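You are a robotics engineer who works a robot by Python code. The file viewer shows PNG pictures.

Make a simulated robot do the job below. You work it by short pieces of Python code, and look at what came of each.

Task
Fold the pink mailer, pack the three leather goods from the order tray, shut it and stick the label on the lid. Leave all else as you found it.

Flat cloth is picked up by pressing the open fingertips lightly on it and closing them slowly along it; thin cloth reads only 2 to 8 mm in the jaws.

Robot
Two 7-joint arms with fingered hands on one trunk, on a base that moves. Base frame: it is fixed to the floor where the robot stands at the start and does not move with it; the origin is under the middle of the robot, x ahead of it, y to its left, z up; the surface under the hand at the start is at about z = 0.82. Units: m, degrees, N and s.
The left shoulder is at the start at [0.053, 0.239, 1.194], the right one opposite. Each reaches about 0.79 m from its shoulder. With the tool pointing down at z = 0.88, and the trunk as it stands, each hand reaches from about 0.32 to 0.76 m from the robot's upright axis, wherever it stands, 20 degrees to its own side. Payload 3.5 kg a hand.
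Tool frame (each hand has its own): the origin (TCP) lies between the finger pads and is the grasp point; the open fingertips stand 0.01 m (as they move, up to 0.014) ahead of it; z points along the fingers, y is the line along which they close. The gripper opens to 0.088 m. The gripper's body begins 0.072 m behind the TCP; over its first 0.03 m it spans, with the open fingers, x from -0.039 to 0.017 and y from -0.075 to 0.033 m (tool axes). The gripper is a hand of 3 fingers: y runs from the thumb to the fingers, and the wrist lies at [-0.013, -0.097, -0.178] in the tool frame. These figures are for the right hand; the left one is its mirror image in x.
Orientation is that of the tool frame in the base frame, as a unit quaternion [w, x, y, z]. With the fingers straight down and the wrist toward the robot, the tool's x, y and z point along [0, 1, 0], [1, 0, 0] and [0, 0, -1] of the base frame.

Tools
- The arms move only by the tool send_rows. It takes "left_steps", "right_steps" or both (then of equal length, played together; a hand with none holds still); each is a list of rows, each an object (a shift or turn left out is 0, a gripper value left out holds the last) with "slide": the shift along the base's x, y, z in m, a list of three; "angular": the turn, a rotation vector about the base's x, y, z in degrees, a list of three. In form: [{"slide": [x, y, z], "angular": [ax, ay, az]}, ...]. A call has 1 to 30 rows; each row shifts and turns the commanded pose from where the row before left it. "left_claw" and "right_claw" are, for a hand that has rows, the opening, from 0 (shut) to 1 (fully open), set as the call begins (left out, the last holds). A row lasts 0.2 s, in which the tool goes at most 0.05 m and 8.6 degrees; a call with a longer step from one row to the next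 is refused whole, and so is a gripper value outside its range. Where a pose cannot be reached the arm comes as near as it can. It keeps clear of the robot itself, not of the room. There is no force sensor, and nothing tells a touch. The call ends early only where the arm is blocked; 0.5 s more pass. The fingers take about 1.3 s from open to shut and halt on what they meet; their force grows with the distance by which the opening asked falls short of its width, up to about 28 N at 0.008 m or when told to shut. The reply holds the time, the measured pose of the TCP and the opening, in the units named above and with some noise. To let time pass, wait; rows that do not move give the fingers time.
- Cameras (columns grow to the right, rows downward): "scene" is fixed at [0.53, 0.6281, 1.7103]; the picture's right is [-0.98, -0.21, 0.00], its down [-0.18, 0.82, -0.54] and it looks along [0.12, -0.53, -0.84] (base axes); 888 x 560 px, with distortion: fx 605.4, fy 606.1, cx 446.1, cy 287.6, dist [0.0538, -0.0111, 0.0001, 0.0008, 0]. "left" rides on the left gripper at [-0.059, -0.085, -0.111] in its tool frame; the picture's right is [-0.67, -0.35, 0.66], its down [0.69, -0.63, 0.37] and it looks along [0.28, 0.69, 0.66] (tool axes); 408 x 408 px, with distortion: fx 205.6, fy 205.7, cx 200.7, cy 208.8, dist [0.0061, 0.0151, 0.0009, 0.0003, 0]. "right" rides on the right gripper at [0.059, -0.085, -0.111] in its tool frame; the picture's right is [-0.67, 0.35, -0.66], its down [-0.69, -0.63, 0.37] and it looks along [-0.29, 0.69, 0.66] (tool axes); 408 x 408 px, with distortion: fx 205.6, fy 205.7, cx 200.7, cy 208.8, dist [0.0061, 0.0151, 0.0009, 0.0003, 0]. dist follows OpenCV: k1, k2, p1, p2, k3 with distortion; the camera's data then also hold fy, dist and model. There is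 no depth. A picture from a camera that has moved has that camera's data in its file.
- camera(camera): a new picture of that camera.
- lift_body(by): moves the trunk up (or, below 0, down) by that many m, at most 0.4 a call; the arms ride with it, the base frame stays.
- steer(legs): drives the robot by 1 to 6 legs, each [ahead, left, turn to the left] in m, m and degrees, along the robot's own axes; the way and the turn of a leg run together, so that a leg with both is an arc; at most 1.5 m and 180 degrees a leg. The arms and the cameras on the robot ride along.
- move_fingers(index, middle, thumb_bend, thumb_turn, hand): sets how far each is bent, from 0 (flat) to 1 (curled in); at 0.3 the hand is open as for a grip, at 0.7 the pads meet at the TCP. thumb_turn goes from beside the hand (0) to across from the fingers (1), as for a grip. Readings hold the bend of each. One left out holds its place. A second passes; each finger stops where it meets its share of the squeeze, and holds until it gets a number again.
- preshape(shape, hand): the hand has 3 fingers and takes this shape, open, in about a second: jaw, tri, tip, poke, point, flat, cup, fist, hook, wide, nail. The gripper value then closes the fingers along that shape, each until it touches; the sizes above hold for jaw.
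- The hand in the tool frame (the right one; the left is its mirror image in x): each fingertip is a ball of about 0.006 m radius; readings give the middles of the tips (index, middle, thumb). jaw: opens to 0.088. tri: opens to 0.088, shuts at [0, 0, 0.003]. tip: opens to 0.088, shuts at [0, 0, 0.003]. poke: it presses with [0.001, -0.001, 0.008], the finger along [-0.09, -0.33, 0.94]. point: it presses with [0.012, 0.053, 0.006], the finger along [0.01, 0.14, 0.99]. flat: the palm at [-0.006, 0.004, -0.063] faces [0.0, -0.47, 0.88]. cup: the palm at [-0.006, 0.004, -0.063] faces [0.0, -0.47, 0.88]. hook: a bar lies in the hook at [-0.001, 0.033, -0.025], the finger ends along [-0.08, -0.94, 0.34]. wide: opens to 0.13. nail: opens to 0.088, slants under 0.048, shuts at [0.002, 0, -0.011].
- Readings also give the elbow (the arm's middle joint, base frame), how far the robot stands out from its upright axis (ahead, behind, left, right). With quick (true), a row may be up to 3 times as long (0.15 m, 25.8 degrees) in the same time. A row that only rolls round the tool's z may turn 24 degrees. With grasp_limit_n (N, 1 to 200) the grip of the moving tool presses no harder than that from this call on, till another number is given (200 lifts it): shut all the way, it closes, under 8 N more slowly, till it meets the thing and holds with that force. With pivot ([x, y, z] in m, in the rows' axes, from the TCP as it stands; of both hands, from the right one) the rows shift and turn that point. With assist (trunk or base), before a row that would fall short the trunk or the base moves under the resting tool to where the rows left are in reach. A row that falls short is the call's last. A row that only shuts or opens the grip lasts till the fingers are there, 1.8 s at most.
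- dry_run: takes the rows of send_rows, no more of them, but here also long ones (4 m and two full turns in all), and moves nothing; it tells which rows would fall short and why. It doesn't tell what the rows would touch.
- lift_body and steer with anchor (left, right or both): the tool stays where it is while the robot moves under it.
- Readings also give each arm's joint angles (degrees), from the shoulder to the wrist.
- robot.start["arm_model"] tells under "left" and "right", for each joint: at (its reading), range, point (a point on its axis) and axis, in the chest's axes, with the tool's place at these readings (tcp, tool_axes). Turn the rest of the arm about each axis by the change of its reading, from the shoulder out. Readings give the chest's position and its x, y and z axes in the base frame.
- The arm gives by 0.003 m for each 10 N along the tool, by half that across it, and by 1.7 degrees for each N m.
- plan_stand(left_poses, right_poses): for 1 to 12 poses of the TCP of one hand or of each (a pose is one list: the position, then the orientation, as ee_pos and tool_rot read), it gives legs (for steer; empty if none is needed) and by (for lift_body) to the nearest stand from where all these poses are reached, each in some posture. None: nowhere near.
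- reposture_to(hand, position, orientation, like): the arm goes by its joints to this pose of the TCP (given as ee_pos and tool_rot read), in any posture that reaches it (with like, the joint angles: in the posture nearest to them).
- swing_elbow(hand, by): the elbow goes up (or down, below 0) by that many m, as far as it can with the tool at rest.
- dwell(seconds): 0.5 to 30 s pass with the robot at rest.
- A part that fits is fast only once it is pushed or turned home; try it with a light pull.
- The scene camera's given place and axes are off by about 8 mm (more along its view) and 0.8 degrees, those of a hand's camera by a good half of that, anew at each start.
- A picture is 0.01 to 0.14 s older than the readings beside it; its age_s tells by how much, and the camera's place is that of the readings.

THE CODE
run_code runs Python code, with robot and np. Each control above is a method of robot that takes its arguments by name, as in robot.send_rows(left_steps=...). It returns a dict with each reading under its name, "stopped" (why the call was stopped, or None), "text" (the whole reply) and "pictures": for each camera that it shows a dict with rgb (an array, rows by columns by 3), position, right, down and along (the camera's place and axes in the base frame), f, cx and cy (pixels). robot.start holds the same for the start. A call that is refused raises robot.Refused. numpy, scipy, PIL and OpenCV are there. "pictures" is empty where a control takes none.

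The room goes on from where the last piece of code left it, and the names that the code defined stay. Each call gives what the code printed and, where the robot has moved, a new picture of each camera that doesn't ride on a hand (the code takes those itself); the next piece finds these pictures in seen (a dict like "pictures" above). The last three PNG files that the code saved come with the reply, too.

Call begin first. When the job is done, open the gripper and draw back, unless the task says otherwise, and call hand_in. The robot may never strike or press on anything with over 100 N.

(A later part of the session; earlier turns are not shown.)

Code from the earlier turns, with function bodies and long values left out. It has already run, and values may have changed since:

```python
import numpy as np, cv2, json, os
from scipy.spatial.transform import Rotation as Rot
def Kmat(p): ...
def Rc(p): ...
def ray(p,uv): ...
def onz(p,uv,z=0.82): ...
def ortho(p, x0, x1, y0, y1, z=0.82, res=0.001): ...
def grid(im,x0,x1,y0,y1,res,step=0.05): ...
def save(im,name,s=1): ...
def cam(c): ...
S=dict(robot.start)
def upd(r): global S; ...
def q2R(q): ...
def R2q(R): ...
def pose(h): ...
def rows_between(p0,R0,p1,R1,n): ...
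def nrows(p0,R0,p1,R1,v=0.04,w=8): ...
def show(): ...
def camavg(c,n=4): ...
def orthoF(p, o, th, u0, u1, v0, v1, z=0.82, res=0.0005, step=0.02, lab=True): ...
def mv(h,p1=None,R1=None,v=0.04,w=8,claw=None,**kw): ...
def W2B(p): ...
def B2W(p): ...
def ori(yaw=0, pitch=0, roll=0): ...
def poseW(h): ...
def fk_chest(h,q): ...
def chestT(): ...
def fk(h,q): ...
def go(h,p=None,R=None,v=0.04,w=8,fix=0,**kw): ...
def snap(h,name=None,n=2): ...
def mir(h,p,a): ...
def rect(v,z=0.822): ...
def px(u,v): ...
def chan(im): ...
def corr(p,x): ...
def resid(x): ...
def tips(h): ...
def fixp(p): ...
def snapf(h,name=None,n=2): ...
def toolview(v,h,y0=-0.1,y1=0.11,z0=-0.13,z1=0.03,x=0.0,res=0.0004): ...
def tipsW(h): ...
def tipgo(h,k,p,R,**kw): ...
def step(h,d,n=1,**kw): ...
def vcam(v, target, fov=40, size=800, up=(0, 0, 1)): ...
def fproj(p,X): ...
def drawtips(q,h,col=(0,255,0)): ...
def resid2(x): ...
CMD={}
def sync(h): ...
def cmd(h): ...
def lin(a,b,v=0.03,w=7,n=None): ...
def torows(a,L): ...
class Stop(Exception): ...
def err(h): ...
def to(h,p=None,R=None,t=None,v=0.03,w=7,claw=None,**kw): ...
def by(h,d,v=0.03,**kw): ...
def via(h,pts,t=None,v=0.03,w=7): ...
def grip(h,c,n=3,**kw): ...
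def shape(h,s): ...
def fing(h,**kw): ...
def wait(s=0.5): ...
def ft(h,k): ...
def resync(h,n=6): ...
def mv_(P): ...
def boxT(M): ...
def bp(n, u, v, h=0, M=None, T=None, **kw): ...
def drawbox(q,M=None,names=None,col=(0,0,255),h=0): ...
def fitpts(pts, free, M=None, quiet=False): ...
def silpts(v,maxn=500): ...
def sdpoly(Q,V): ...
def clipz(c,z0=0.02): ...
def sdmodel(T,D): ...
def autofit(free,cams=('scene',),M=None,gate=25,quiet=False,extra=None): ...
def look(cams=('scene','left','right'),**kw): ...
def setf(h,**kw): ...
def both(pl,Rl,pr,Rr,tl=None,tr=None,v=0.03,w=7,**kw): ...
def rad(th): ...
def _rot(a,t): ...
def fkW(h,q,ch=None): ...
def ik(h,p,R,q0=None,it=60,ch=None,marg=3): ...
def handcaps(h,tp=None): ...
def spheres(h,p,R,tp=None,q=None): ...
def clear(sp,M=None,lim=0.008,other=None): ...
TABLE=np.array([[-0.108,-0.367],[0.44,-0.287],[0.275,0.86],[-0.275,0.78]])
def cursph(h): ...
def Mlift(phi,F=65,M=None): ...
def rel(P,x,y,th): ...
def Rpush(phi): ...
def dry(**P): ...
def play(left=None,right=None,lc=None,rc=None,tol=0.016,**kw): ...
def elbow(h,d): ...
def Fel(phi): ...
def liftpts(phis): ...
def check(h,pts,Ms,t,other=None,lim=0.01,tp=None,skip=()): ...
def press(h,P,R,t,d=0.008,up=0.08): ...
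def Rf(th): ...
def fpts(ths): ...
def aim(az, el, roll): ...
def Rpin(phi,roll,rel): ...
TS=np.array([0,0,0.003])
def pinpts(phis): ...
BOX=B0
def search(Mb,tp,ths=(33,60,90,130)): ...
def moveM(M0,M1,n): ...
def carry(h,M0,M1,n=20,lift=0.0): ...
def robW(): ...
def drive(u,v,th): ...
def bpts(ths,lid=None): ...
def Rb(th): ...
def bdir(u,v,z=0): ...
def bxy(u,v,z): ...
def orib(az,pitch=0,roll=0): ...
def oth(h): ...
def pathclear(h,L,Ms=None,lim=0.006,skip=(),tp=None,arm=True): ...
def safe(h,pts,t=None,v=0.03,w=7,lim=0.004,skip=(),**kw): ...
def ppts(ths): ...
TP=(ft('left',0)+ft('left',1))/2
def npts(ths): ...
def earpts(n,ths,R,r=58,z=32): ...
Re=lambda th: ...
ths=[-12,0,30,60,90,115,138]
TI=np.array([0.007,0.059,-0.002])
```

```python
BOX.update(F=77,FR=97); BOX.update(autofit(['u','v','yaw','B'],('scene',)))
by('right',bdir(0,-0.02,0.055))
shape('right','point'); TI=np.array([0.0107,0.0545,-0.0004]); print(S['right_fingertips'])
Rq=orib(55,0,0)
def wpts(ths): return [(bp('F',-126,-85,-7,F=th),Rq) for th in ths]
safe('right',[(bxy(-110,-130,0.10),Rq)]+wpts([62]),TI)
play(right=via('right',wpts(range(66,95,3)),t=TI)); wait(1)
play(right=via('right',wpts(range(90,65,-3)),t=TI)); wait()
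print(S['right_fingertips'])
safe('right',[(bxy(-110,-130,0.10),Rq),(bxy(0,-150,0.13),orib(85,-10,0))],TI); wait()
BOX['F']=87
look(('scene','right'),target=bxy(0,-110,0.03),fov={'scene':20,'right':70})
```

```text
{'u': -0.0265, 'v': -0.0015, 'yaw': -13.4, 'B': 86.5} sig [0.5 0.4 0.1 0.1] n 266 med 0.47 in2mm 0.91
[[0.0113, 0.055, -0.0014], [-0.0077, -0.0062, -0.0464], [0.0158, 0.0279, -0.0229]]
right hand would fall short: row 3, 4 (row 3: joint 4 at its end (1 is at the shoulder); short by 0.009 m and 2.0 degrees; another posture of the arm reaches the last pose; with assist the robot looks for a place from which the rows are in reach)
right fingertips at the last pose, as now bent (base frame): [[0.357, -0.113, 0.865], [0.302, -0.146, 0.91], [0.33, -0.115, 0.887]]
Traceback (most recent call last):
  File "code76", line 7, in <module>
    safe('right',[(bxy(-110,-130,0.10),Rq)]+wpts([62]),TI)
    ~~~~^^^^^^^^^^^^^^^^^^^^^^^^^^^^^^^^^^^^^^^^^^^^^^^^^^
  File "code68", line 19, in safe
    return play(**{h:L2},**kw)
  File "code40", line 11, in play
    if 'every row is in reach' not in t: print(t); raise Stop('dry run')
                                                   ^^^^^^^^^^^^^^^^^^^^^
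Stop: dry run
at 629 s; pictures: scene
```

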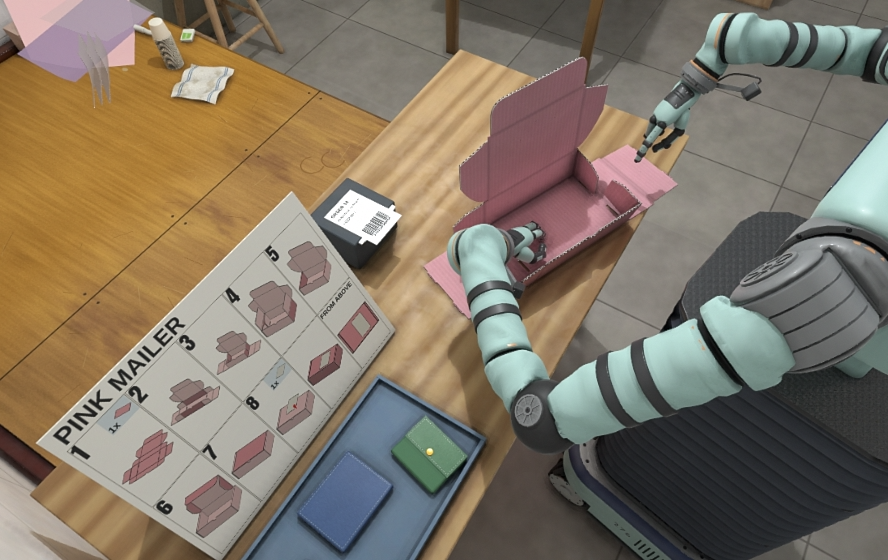

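```python
by('right',[0,0,0.03])
shape('right','nail'); grip('right',0.5,6); print(setf('right',index=0.1,middle=0.1))
TN=np.array([0.0006,-0.029,-0.011])
Rq=orib(50,12,0)
safe('right',[(bxy(-110,-120,0.11),Rq)]+wpts([60]),TN)
play(right=via('right',wpts(range(66,96,3)),t=TN)); wait(1)
play(right=via('right',wpts(range(90,65,-3)),t=TN)); wait()
BOX['F']=87
safe('right',[(bxy(-110,-120,0.11),Rq),(bxy(0,-230,0.12),orib(88,-5,0))],TN); wait()
look(('scene','right'),target=bxy(0,-110,0.03),fov={'scene':20,'right':70})
```

```text
([0.09, 0.1, 0.38, 1.0], [[0.0081, 0.0721, -0.0109], [-0.0097, 0.0774, -0.0054], [0.0002, -0.0291, -0.0106]])
at 648 s; pictures: scene, look.png
```

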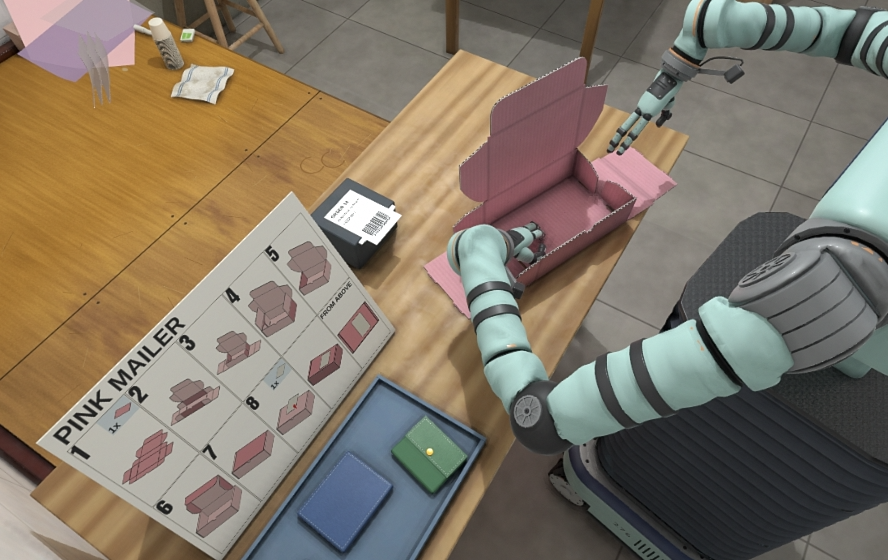

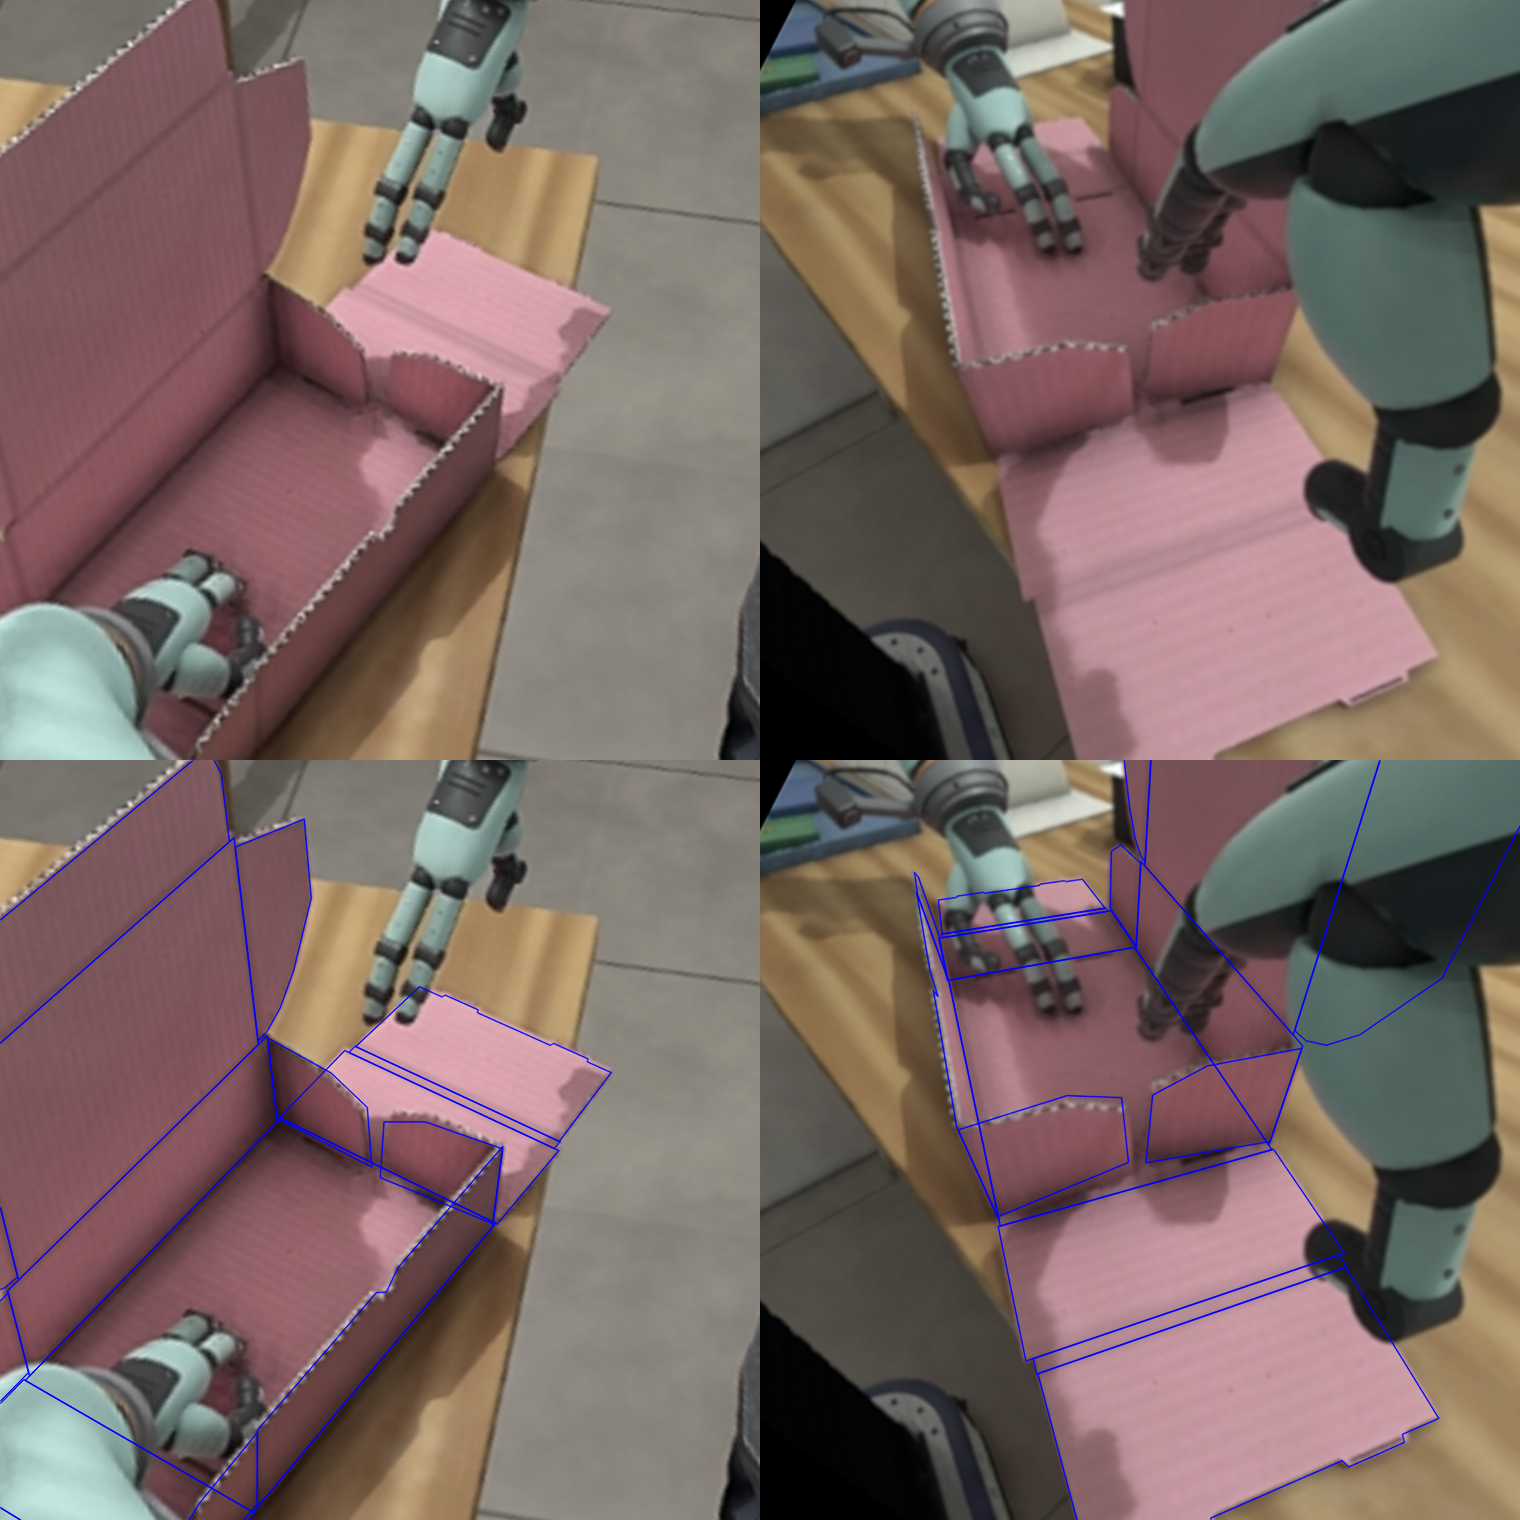

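```python
BOX.update(FR=89,BR=96)
Rw=orib(88,15,0)
P=bp('IR',-61,-251,-11); print(P, 'table edge dist',sdpoly(P[None,:2],TABLE), sdpoly(bp('IR',-61,-275)[None,:2],TABLE))
Pa=bp('IR',-63,-273,-11)
safe('right',[(Pa+[0,0,0.08],Rw),(Pa+[0,0,0.025],Rw)],TN); wait()
print(err('right'))
to('right',Pa,t=TN,v=0.01); wait(); print(err('right'),tipsW('right'))
look(('scene','right'),target=P,fov={'scene':14,'right':70},tipsd=True)
```

```text
[-0.144  -0.2315 -0.01  ] table edge dist [0.0161] [0.025]
(array([ 1.7, -1.4,  0.6]), array([ 0. , -0. , -0.1]))
(array([ 0.1, -0.5,  1.6]), array([0.1, 0.1, 0.1])) [[-0.1323 -0.1568  0.0178]
 [-0.1138 -0.1552  0.0142]
 [-0.1506 -0.2527 -0.0087]]
at 652 s; pictures: scene, look.png
```

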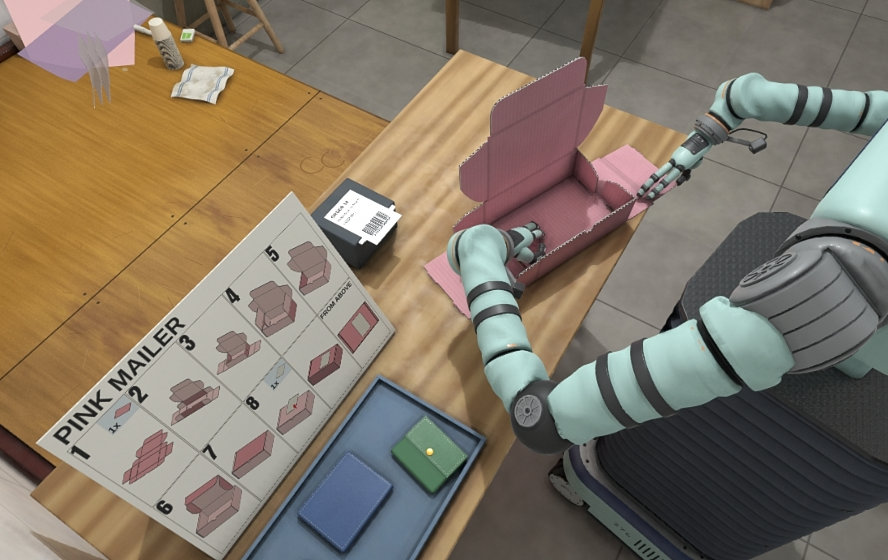

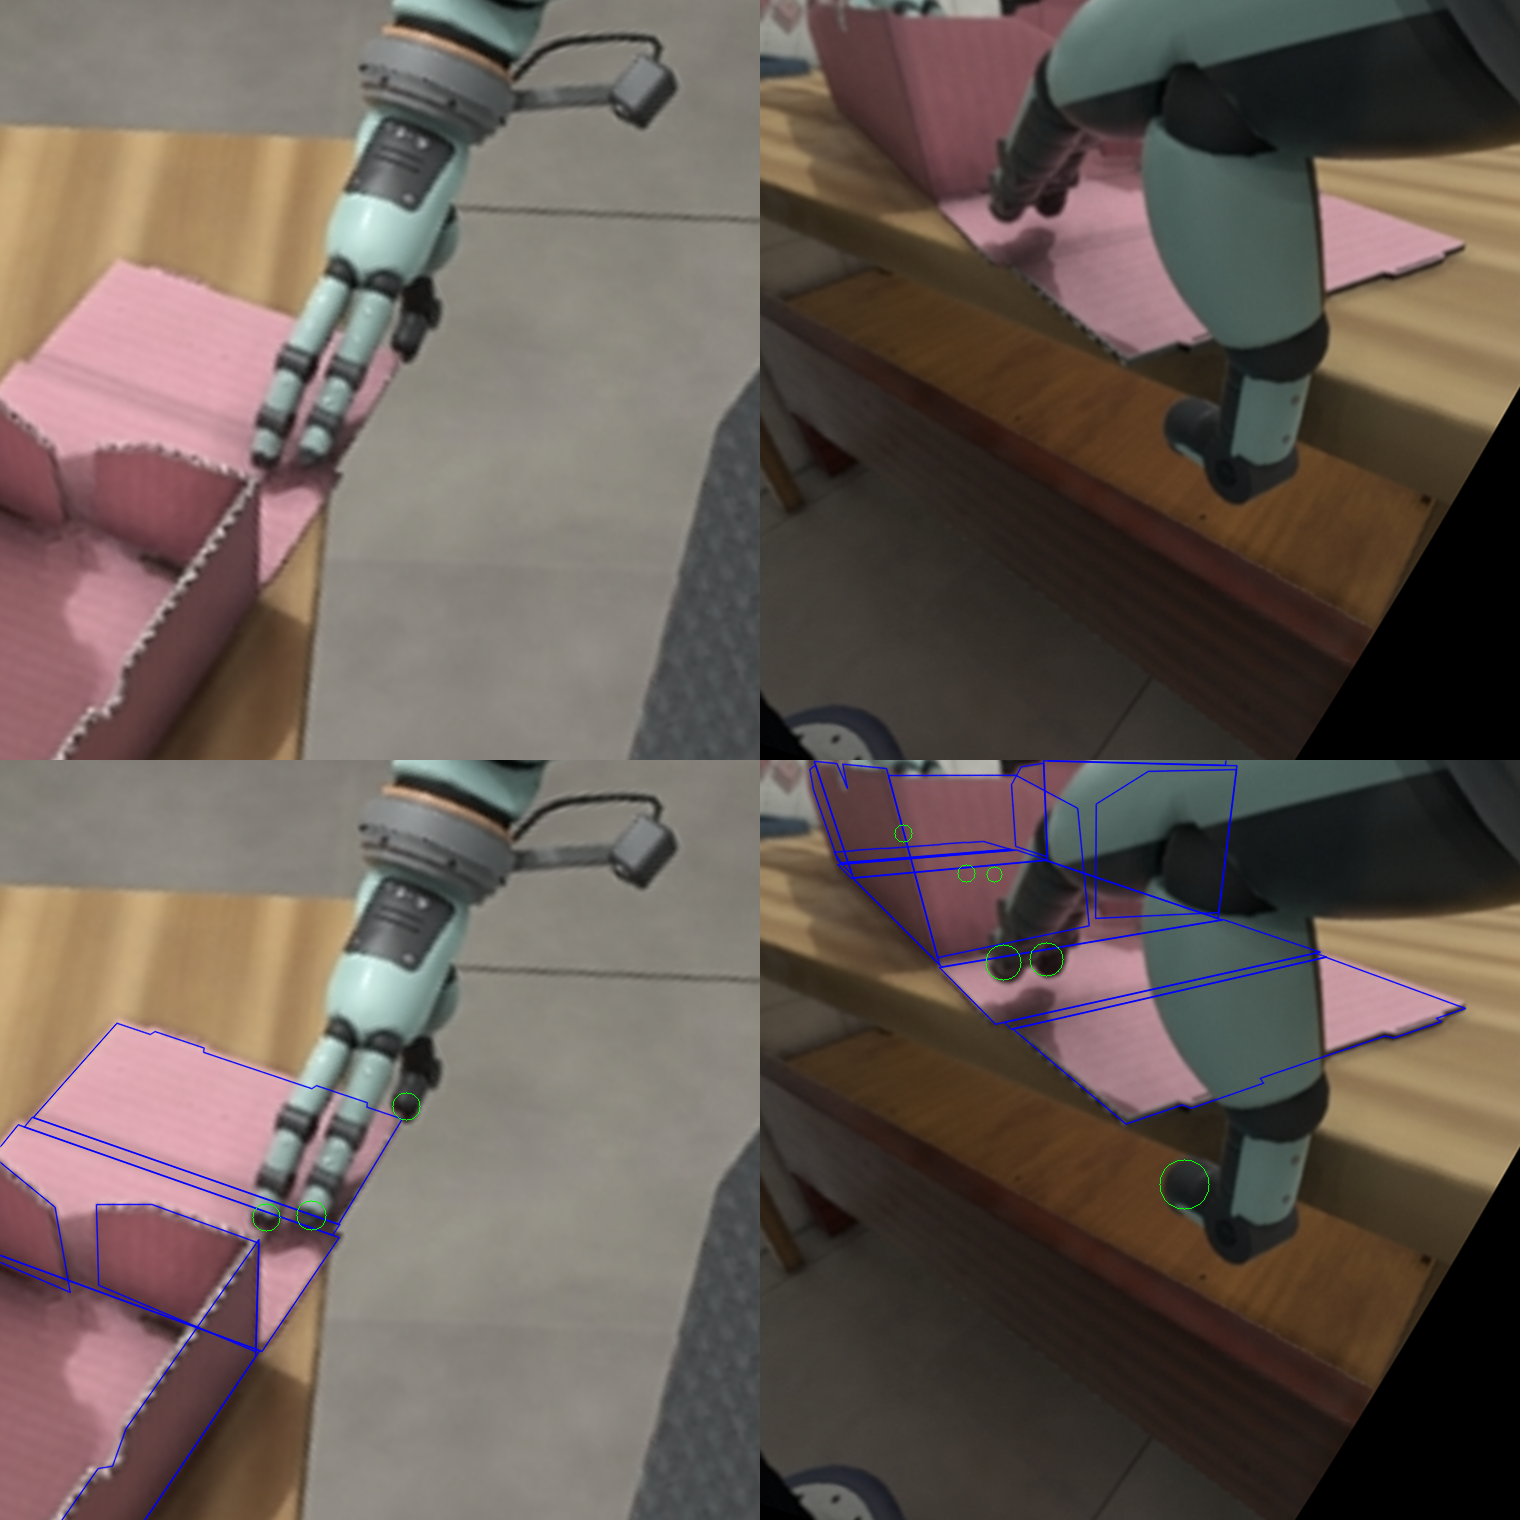

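```python
def wingM(sd,th,al=None):
    al=th*0.14 if al is None else al
    return {**BOX,'S'+sd:th,'s'+sd:al/2,'I'+sd:al/2}
def wingpts(sd,ths,R,u0=-60):
    sv=1 if sd=='L' else -1
    return [(bp('I'+sd,np.interp(th,[10,35],[u0,-10]),sv*np.interp(th,[15,60],[251,244]),-7,M=wingM(sd,th)),R) for th in ths]
to('right',bp('IR',-60,-251,-11),t=TN,v=0.008)
ths=list(range(0,46,3))
L=via('right',wingpts('R',ths,Rw),t=TN)
print(pathclear('right',L,[wingM('R',t) for t in ths],skip=('thumb2',)))
play(right=L); wait(); print(err('left'),err('right'),S['right_fingertips'][2])
B0=dict(BOX); BOX=wingM('R',45)
look(('scene','right'),target=bxy(0,-160,0.05),fov={'scene':20,'right':90},tipsd=True)
print(autofit(['SR','sR','IR'],('scene',))); BOX=B0
```

```text
{}
(array([ 0.6, -0.4,  6.4]), array([-2.1, -0.6, -0.1])) (array([ 1.1, -0.7, -0.3]), array([0.1, 0.1, 0.1])) [-0.0001, -0.0297, -0.0107]
{'SR': 39.5, 'sR': 31.3, 'IR': -14.6} sig [ 1.5 21.9 25.6] n 264 med 0.65 in2mm 0.95
{'SR': 39.5, 'sR': 31.3, 'IR': -14.6}
at 658 s; pictures: scene, look.png
```

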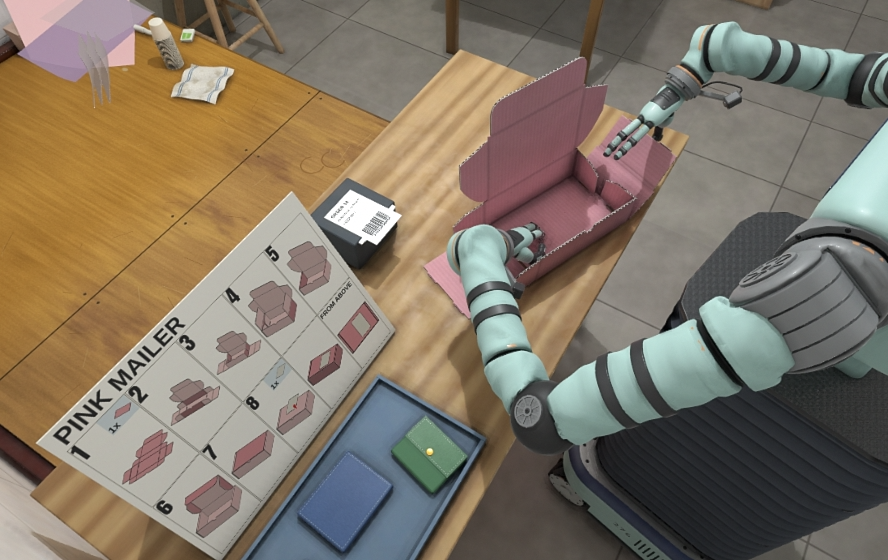

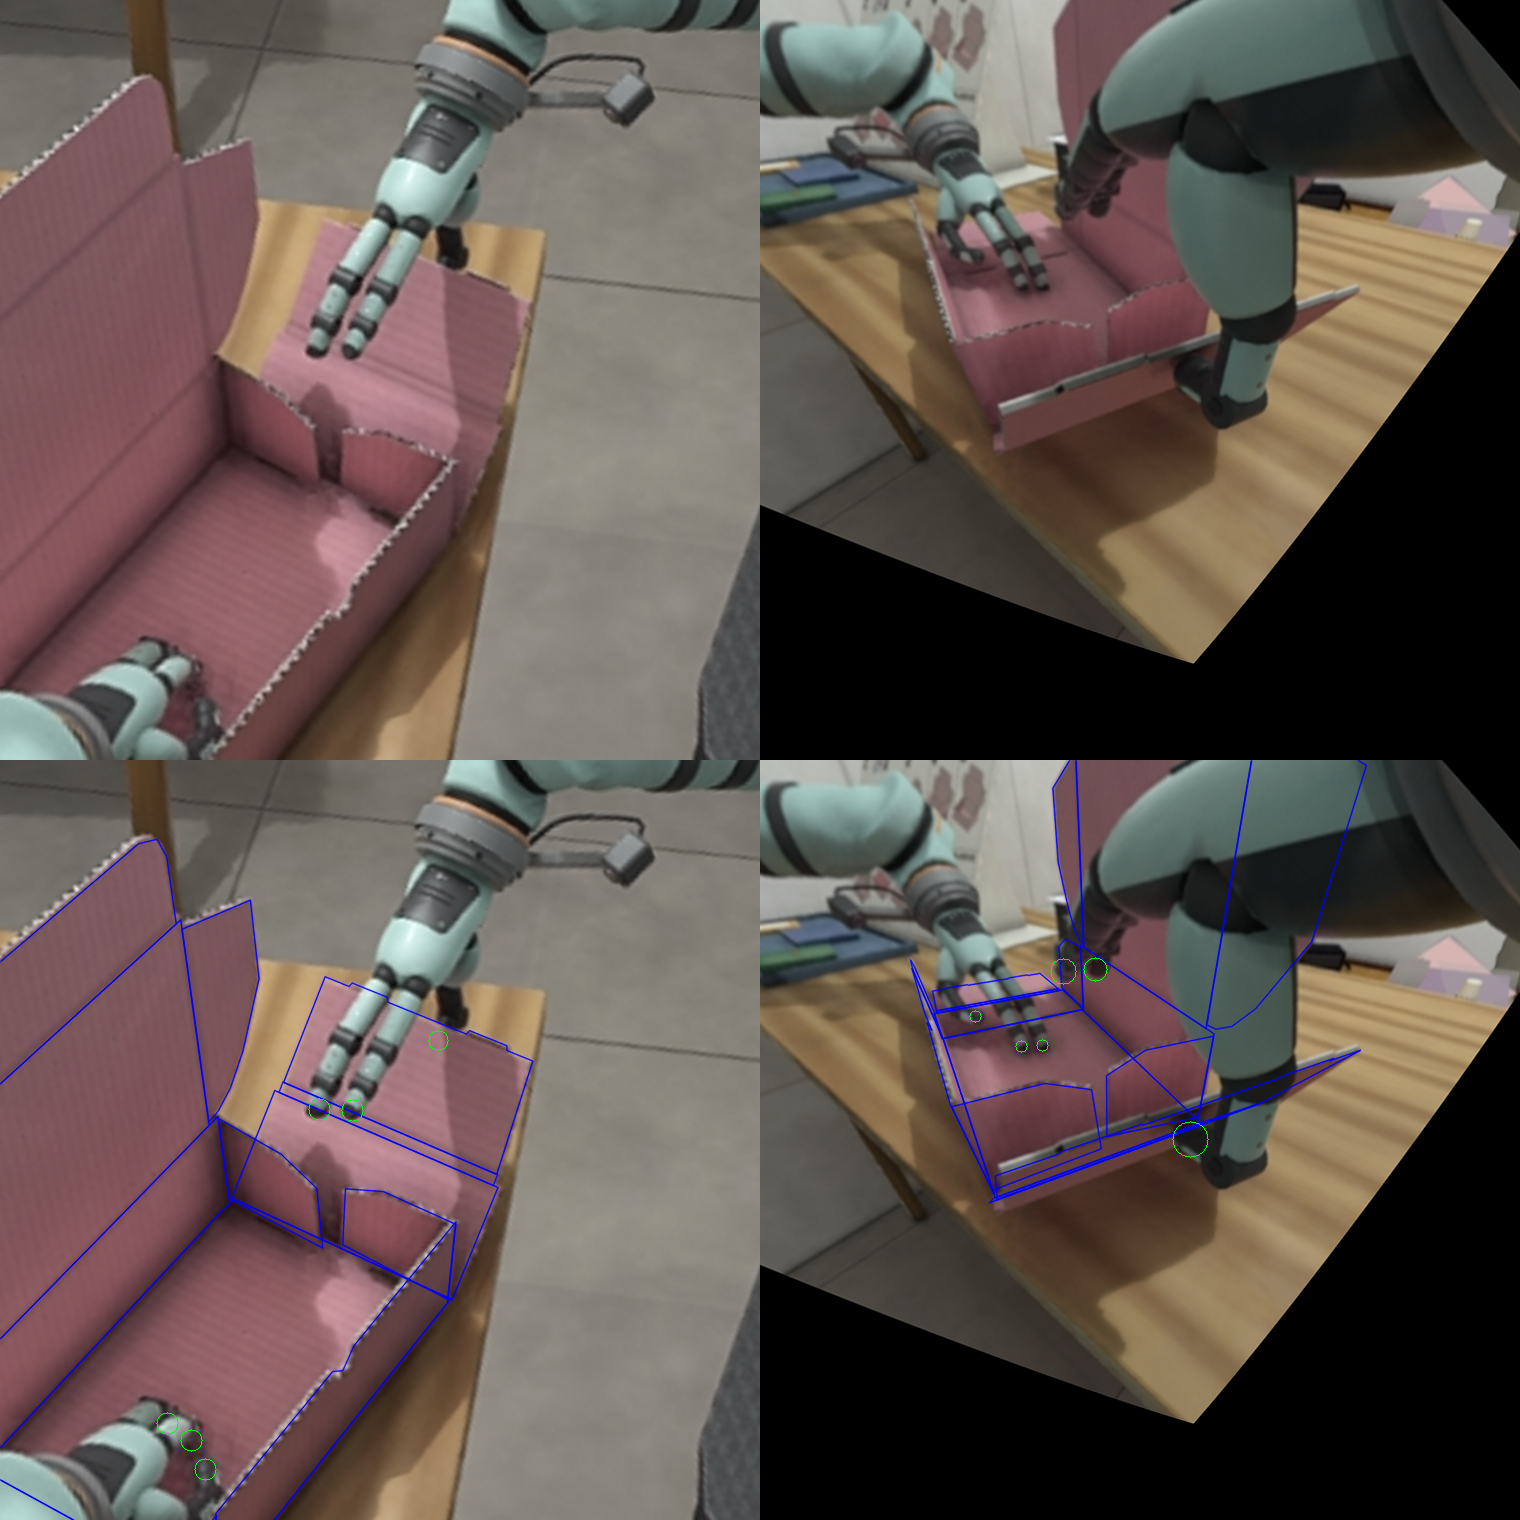

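```python
import inspect
print(BOX)
print(TP,TN,TS,TI)
show()
```

```text
{'u': -0.0265, 'v': -0.0015, 'yaw': -13.4, 'F': 87, 'B': 86.5, 'lid': 0.2, 'T': 0, 'DL': 0, 'DR': 0, 'BR': 96, 'FR': 89}
[ 0.0007  0.0639 -0.0022] [ 0.0006 -0.029  -0.011 ] [0.    0.    0.003] [ 0.0107  0.0545 -0.0004]
left [0.5454, -0.028, 0.8133] [0.087, 0.971, -0.222, -0.015] w 0.03 J [30.2, 44.7, -35.4, 93.0, 109.5, -70.6, -41.6] el [0.4745, 0.3331, 0.9986]
right [0.3674, -0.2481, 0.9101] [0.048, 0.37, 0.92, 0.122] w 0.0869 J [23.9, 47.7, -24.1, 116.3, 103.2, -72.9, -16.9] el [-0.0012, -0.3949, 1.0031]
t 657.6 base [0.0944, 0.0684, -31.2] chest [0.0917, 0.0697, 1.1918] stopped None
at 658 s; pictures: none, as the robot has not moved
```

```python
look()
```

```text
at 658 s; pictures: look.png
```

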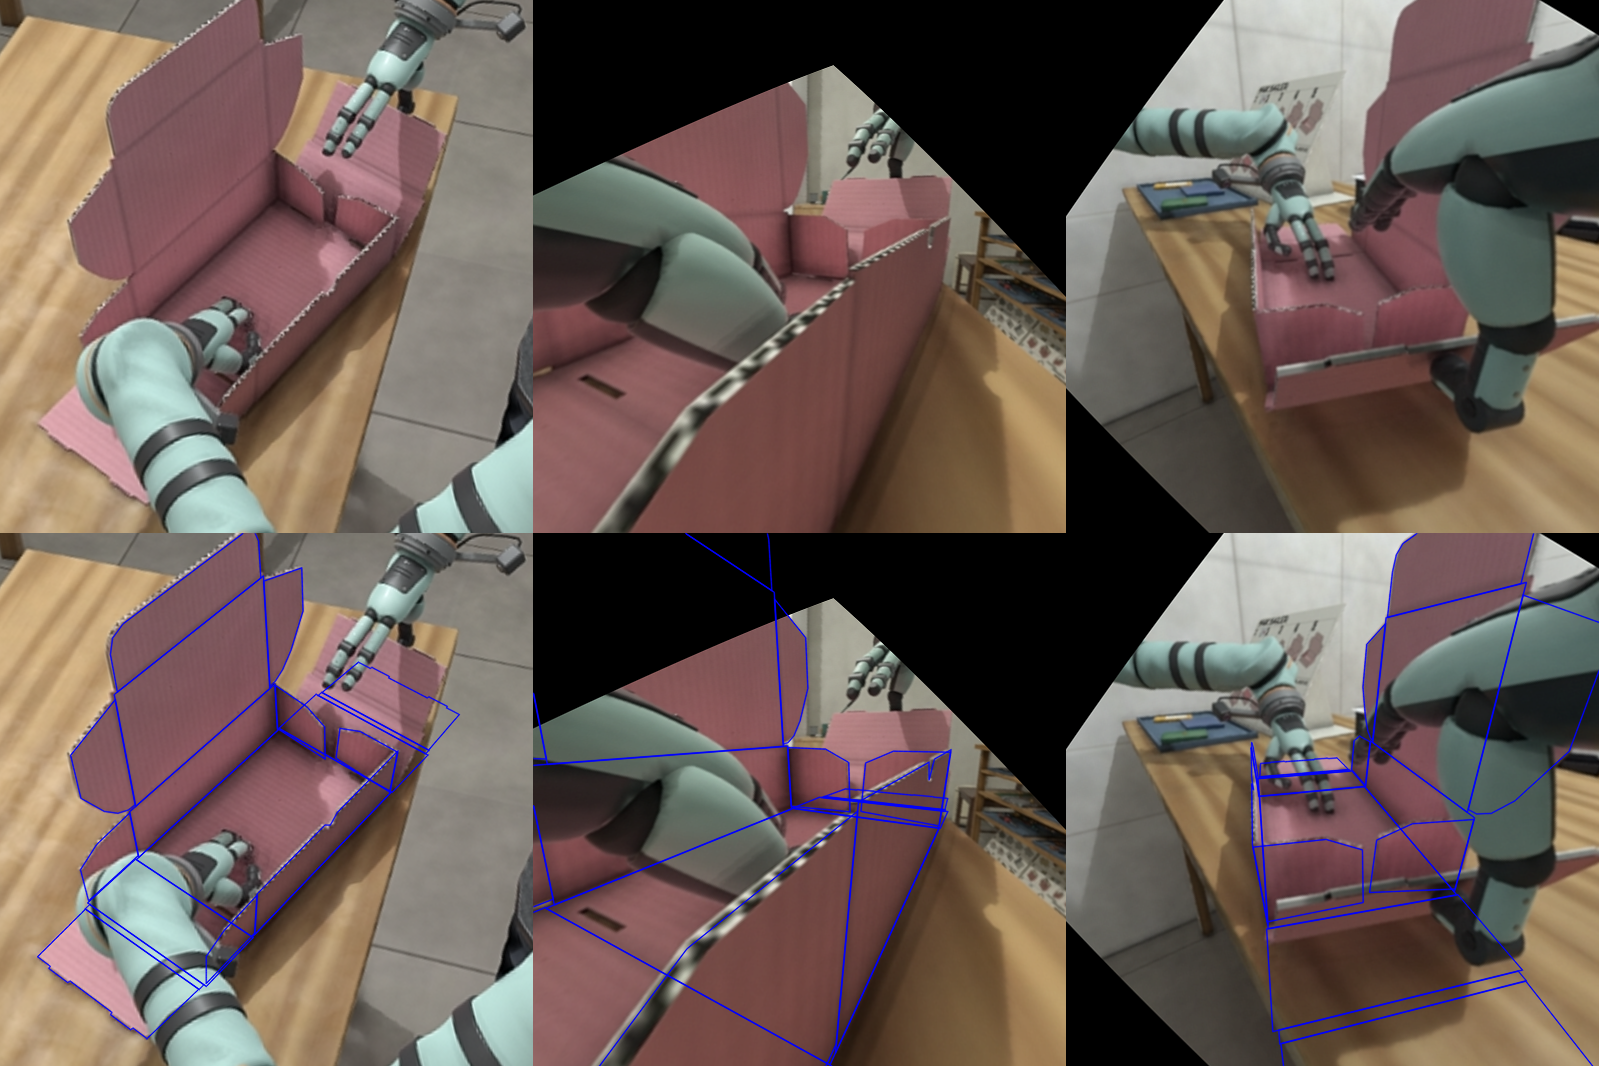

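```python
def tobox(P):
    P=np.array(P,float)
    return Rot.from_euler('z',-BOX['yaw'],degrees=True).apply(P-[BOX['u'],BOX['v'],0])*1000
def bx(u,v,z): return bxy(u,v,z/1000)
print(tobox(tipsW('right')).round(), tobox(tipsW('left')).round())
p,R=CMD['right']; print(tobox(p+R.apply(TN)).round(), S['right_bend'])
def wM(sd,th,al): return {**BOX,'S'+sd:th,'s'+sd:al/2,'I'+sd:al/2}
for th,al in [(40,17),(50,20),(60,22),(70,25),(80,28),(90,30),(90,45),(90,60),(90,90),(90,120),(90,150),(90,180)]:
    M=wM('R',th,al)
    print(th,al,[tobox(bp('IR',0,-d,-7,M=M)).round()[1:] for d in (200,220,244)], 'edge',tobox(bp('IR',0,-259,0,M=M)).round()[1:], 'top',tobox(bp('SR',0,-183.5,-7,M=M)).round()[1:])
print(clear(cursph('right'),wM('R',40,17),0.03))
```

```text
[[ -13. -111.  119.]
 [   5. -105.  116.]
 [  -8. -210.   93.]] [[-12.  47.   9.]
 [  6.  43.   7.]
 [-41.  73.  33.]]
[ -10. -209.   94.] [0.09, 0.1, 0.38, 1.0]
40 17 [array([-183.,   54.]), array([-194.,   71.]), array([-207.,   91.])] edge [-209.  107.] top [-172.   39.]
50 20 [array([-172.,   66.]), array([-179.,   85.]), array([-188.,  107.])] edge [-186.  124.] top [-165.   49.]
60 22 [array([-160.,   75.]), array([-163.,   95.]), array([-166.,  119.])] edge [-161.  134.] top [-156.   56.]
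70 25 [array([-146.,   82.]), array([-144.,  102.]), array([-142.,  126.])] edge [-134.  140.] top [-145.   63.]
80 28 [array([-130.,   86.]), array([-124.,  105.]), array([-117.,  128.])] edge [-106.  140.] top [-134.   67.]
90 30 [array([-115.,   87.]), array([-105.,  105.]), array([-93., 126.])] edge [-79. 135.] top [-123.   69.]
90 45 [array([-111.,   87.]), array([-97., 101.]), array([-80., 118.])] edge [-64. 124.] top [-123.   69.]
90 60 [array([-107.,   86.]), array([-90.,  96.]), array([-69., 108.])] edge [-52. 109.] top [-123.   69.]
90 90 [array([-101.,   81.]), array([-81.,  81.]), array([-57.,  81.])] edge [-42.  74.] top [-123.   69.]
90 120 [array([-98.,  73.]), array([-80.,  63.]), array([-60.,  51.])] edge [-50.  38.] top [-123.   69.]
90 150 [array([-98.,  66.]), array([-88.,  48.]), array([-76.,  27.])] edge [-75.  11.] top [-123.   69.]
90 180 [array([-102.,   59.]), array([-102.,   39.]), array([-102.,   15.])] edge [-109.    0.] top [-123.   69.]
{('thumb1', 'IR'): 15.7, ('thumb2', 'IR'): 1.2, ('thumb0', 'IR'): 19.4}
at 658 s; pictures: none, as the robot has not moved
```

```python
Rw=CMD['right'][1]
def wpt(sd,th,al,d=244,u=-10,h=-7):
    sv=1 if sd=='L' else -1
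    return bp('I'+sd,u,sv*d,h,M=wM(sd,th,al))
seq=[(48,20),(55,21),(62,23),(70,25),(78,27),(85,29),(90,33),(90,45),(90,60),(90,75),(90,90)]
pts=[(wpt('R',*a),Rw) for a in seq]
check('right',pts,[wM('R',*a) for a in seq],TN,other=cursph('left'),lim=0.02)
safe('right',pts[:4],t=TN,v=0.008,skip=('SR','IR','sR'))
wait()
print(err('right'),err('left'),tobox(tipsW('right')).round())
BOX.update(wM('R',70,25))
look()
```

```text
[-0.072 -0.156  0.101] [ 27.  46. -26. 116. 102. -73. -13.] 0.0 {('thumb1', 'IR'): 16.9, ('thumb2', 'IR'): 0.8, ('thumb0', 'IR'): 19.1}
[-0.068 -0.142  0.11 ] [ 29.  45. -27. 116. 100. -74. -10.] 0.0 {('thumb2', 'IR'): 0.7, ('thumb1', 'IR'): 18.7}
[-0.065 -0.126  0.117] [ 32.  44. -29. 116.  99. -74.  -7.] 0.0 {('thumb2', 'IR'): 0.7}
[-0.06  -0.108  0.123] [ 35.  41. -31. 116.  97. -74.  -4.] 0.0 {('thumb2', 'IR'): 0.6}
[-0.056 -0.089  0.125] [ 37.  39. -32. 115.  94. -75.  -2.] 0.0 {('thumb2', 'IR'): 0.5}
[-0.052 -0.072  0.124] [ 39.  36. -34. 113.  92. -75.  -0.] 0.0 {('thumb2', 'IR'): 0.4}
[-0.048 -0.057  0.121] [ 40.  34. -35. 112.  90. -74.   0.] 0.0 {('thumb2', 'IR'): 0.3, ('thumb1', 'IR'): 19.2}
[-0.046 -0.047  0.115] [ 40.  32. -36. 110.  88. -74.   0.] 0.0 {('thumb2', 'IR'): 0.1, ('thumb1', 'IR'): 17.0}
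[-0.043 -0.037  0.105] [ 40.  30. -37. 108.  86. -73.  -1.] 0.0 {('thumb2', 'IR'): -0.1, ('thumb1', 'IR'): 13.1}
[-0.042 -0.029  0.092] [ 39.  28. -38. 106.  85. -72.  -2.] 0.0 {('thumb2', 'IR'): -0.3, ('thumb1', 'IR'): 8.3}
[-0.041 -0.025  0.077] [ 38.  27. -39. 104.  83. -71.  -5.] 0.0 {('thumb2', 'IR'): -0.5, ('thumb1', 'IR'): 2.8}
(array([ 0.3, -0.5,  1.1]), array([0.1, 0.1, 0.1])) (array([ 0.6, -0.6,  6.1]), array([-2. , -0.5, -0.1])) [[ -14.  -44.  153.]
 [   4.  -39.  149.]
 [  -9. -143.  126.]]
at 661 s; pictures: scene, look.png
```

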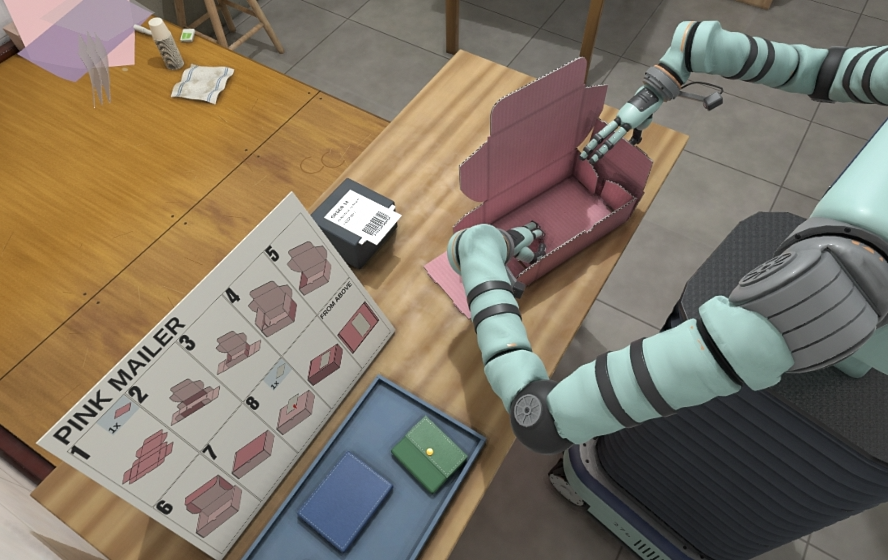

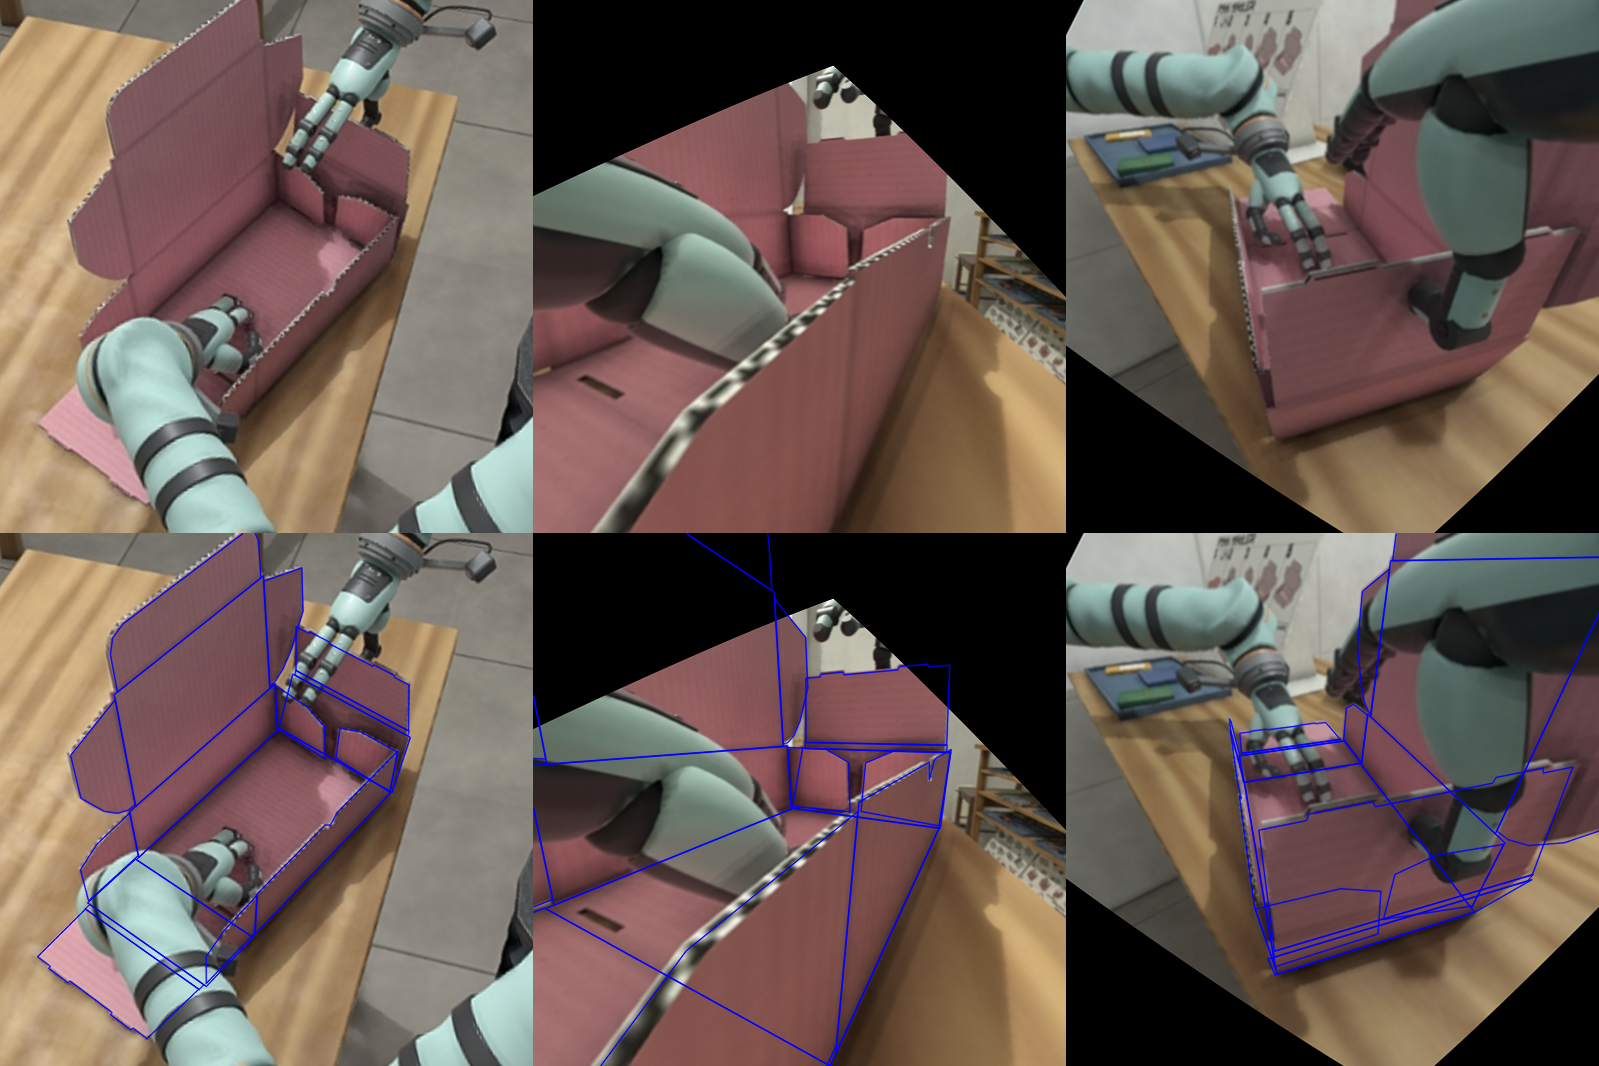

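```python
safe('right',pts[4:9],t=TN,v=0.008,skip=('SR','IR','sR'))
wait()
print(err('right'),err('left'),tobox(tipsW('right')).round())
BOX.update(wM('R',86,62))
look()
```

```text
(array([-0.9, -1.4,  1.4]), array([0.1, 0.1, 0.1])) (array([ 0. , -1.1,  5.7]), array([-2. , -0.6, -0.1])) [[-15.  27. 135.]
 [  3.  33. 132.]
 [-10. -71. 109.]]
at 664 s; pictures: scene, look.png
```

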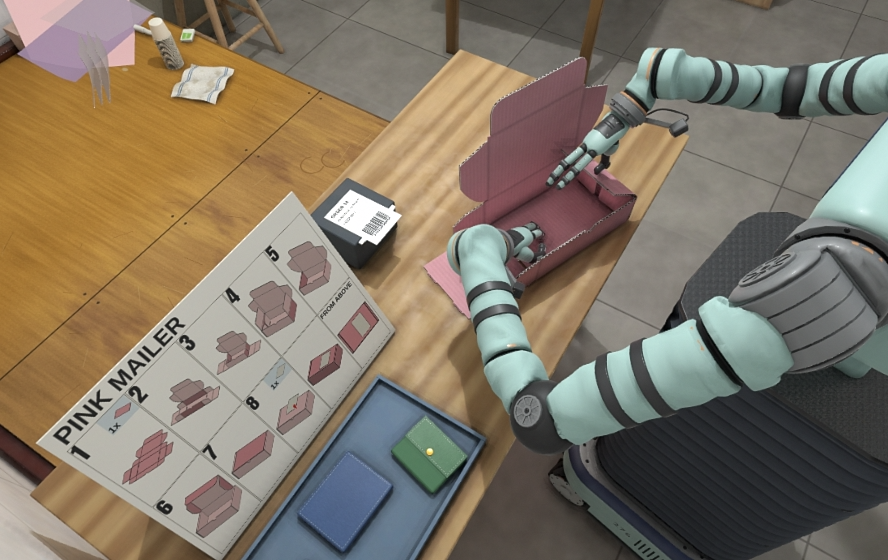

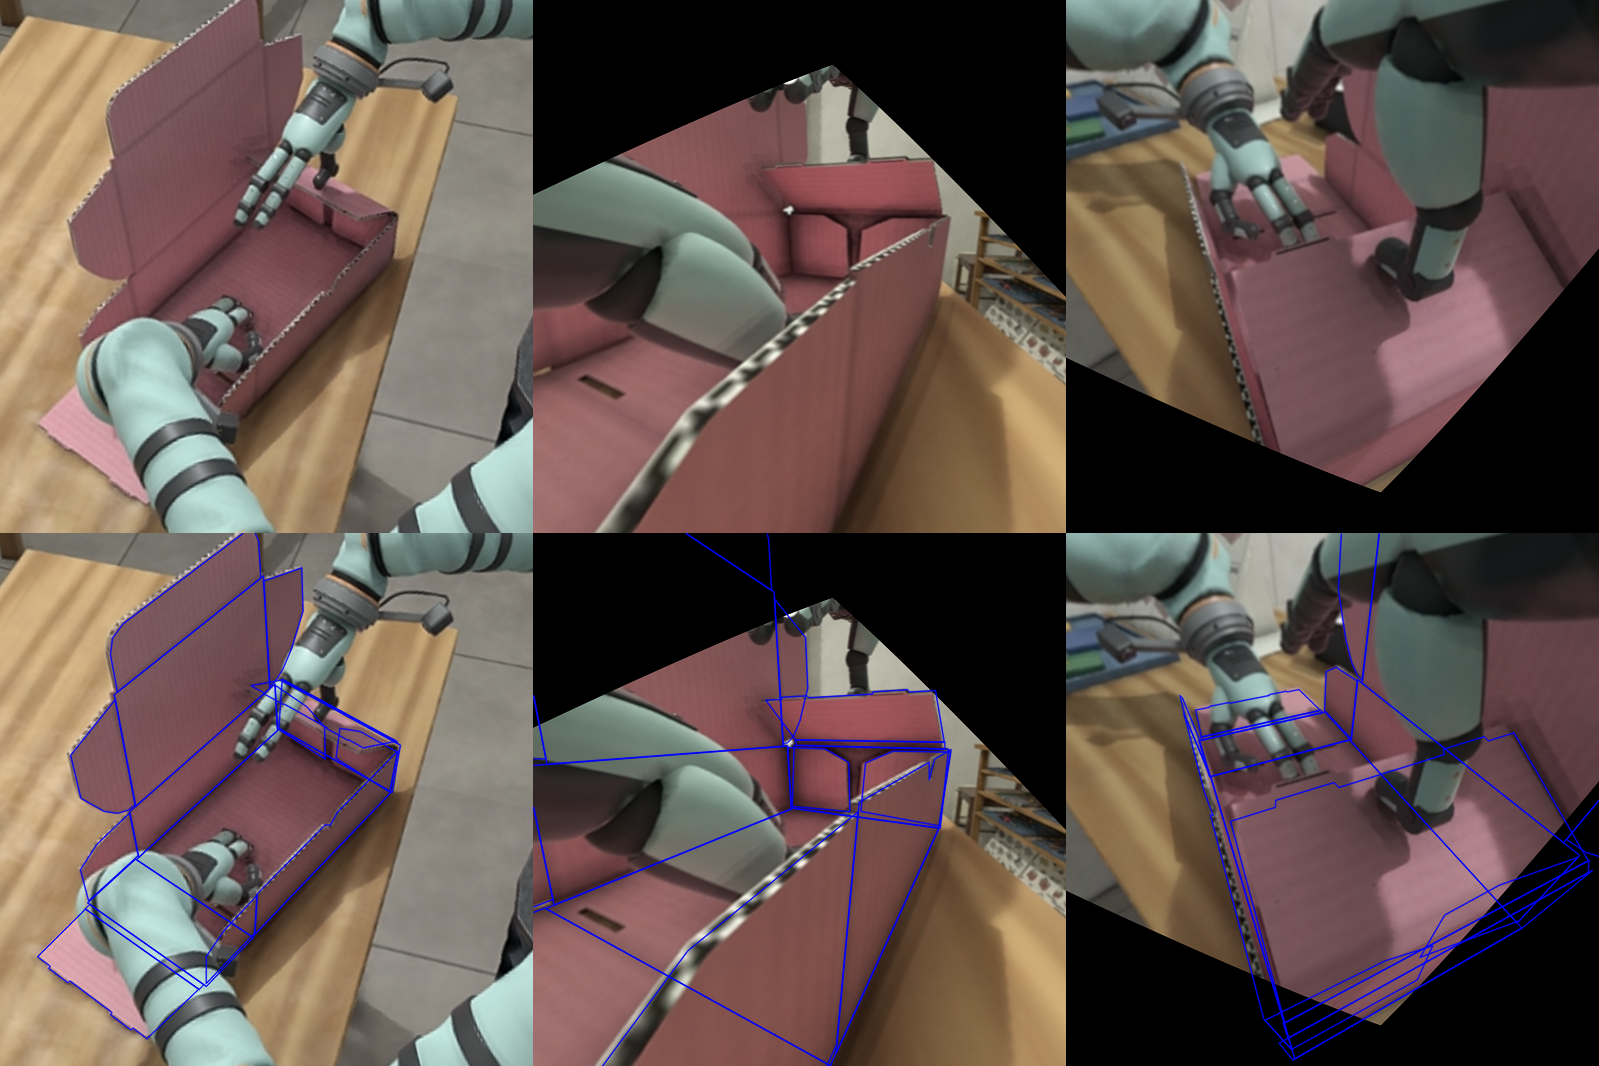

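```python
seq2=[(90,70),(90,80),(90,92)]
p2=[(wpt('R',*a,h=-8),Rw) for a in seq2]
safe('right',p2,t=TN,v=0.006,skip=('SR','IR','sR'))
wait()
print(err('right'),err('left'),tobox(tipsW('right')).round())
BOX.update(wM('R',88,92))
look(target=bx(0,-90,50),fov=60)
```

```text
(array([-0.9, -2.3,  1.6]), array([-0. ,  0.1,  0.1])) (array([-0.2, -1.6,  5.7]), array([-2. , -0.6, -0.2])) [[-14.  39. 107.]
 [  3.  45. 104.]
 [-10. -60.  81.]]
at 667 s; pictures: scene, look.png
```

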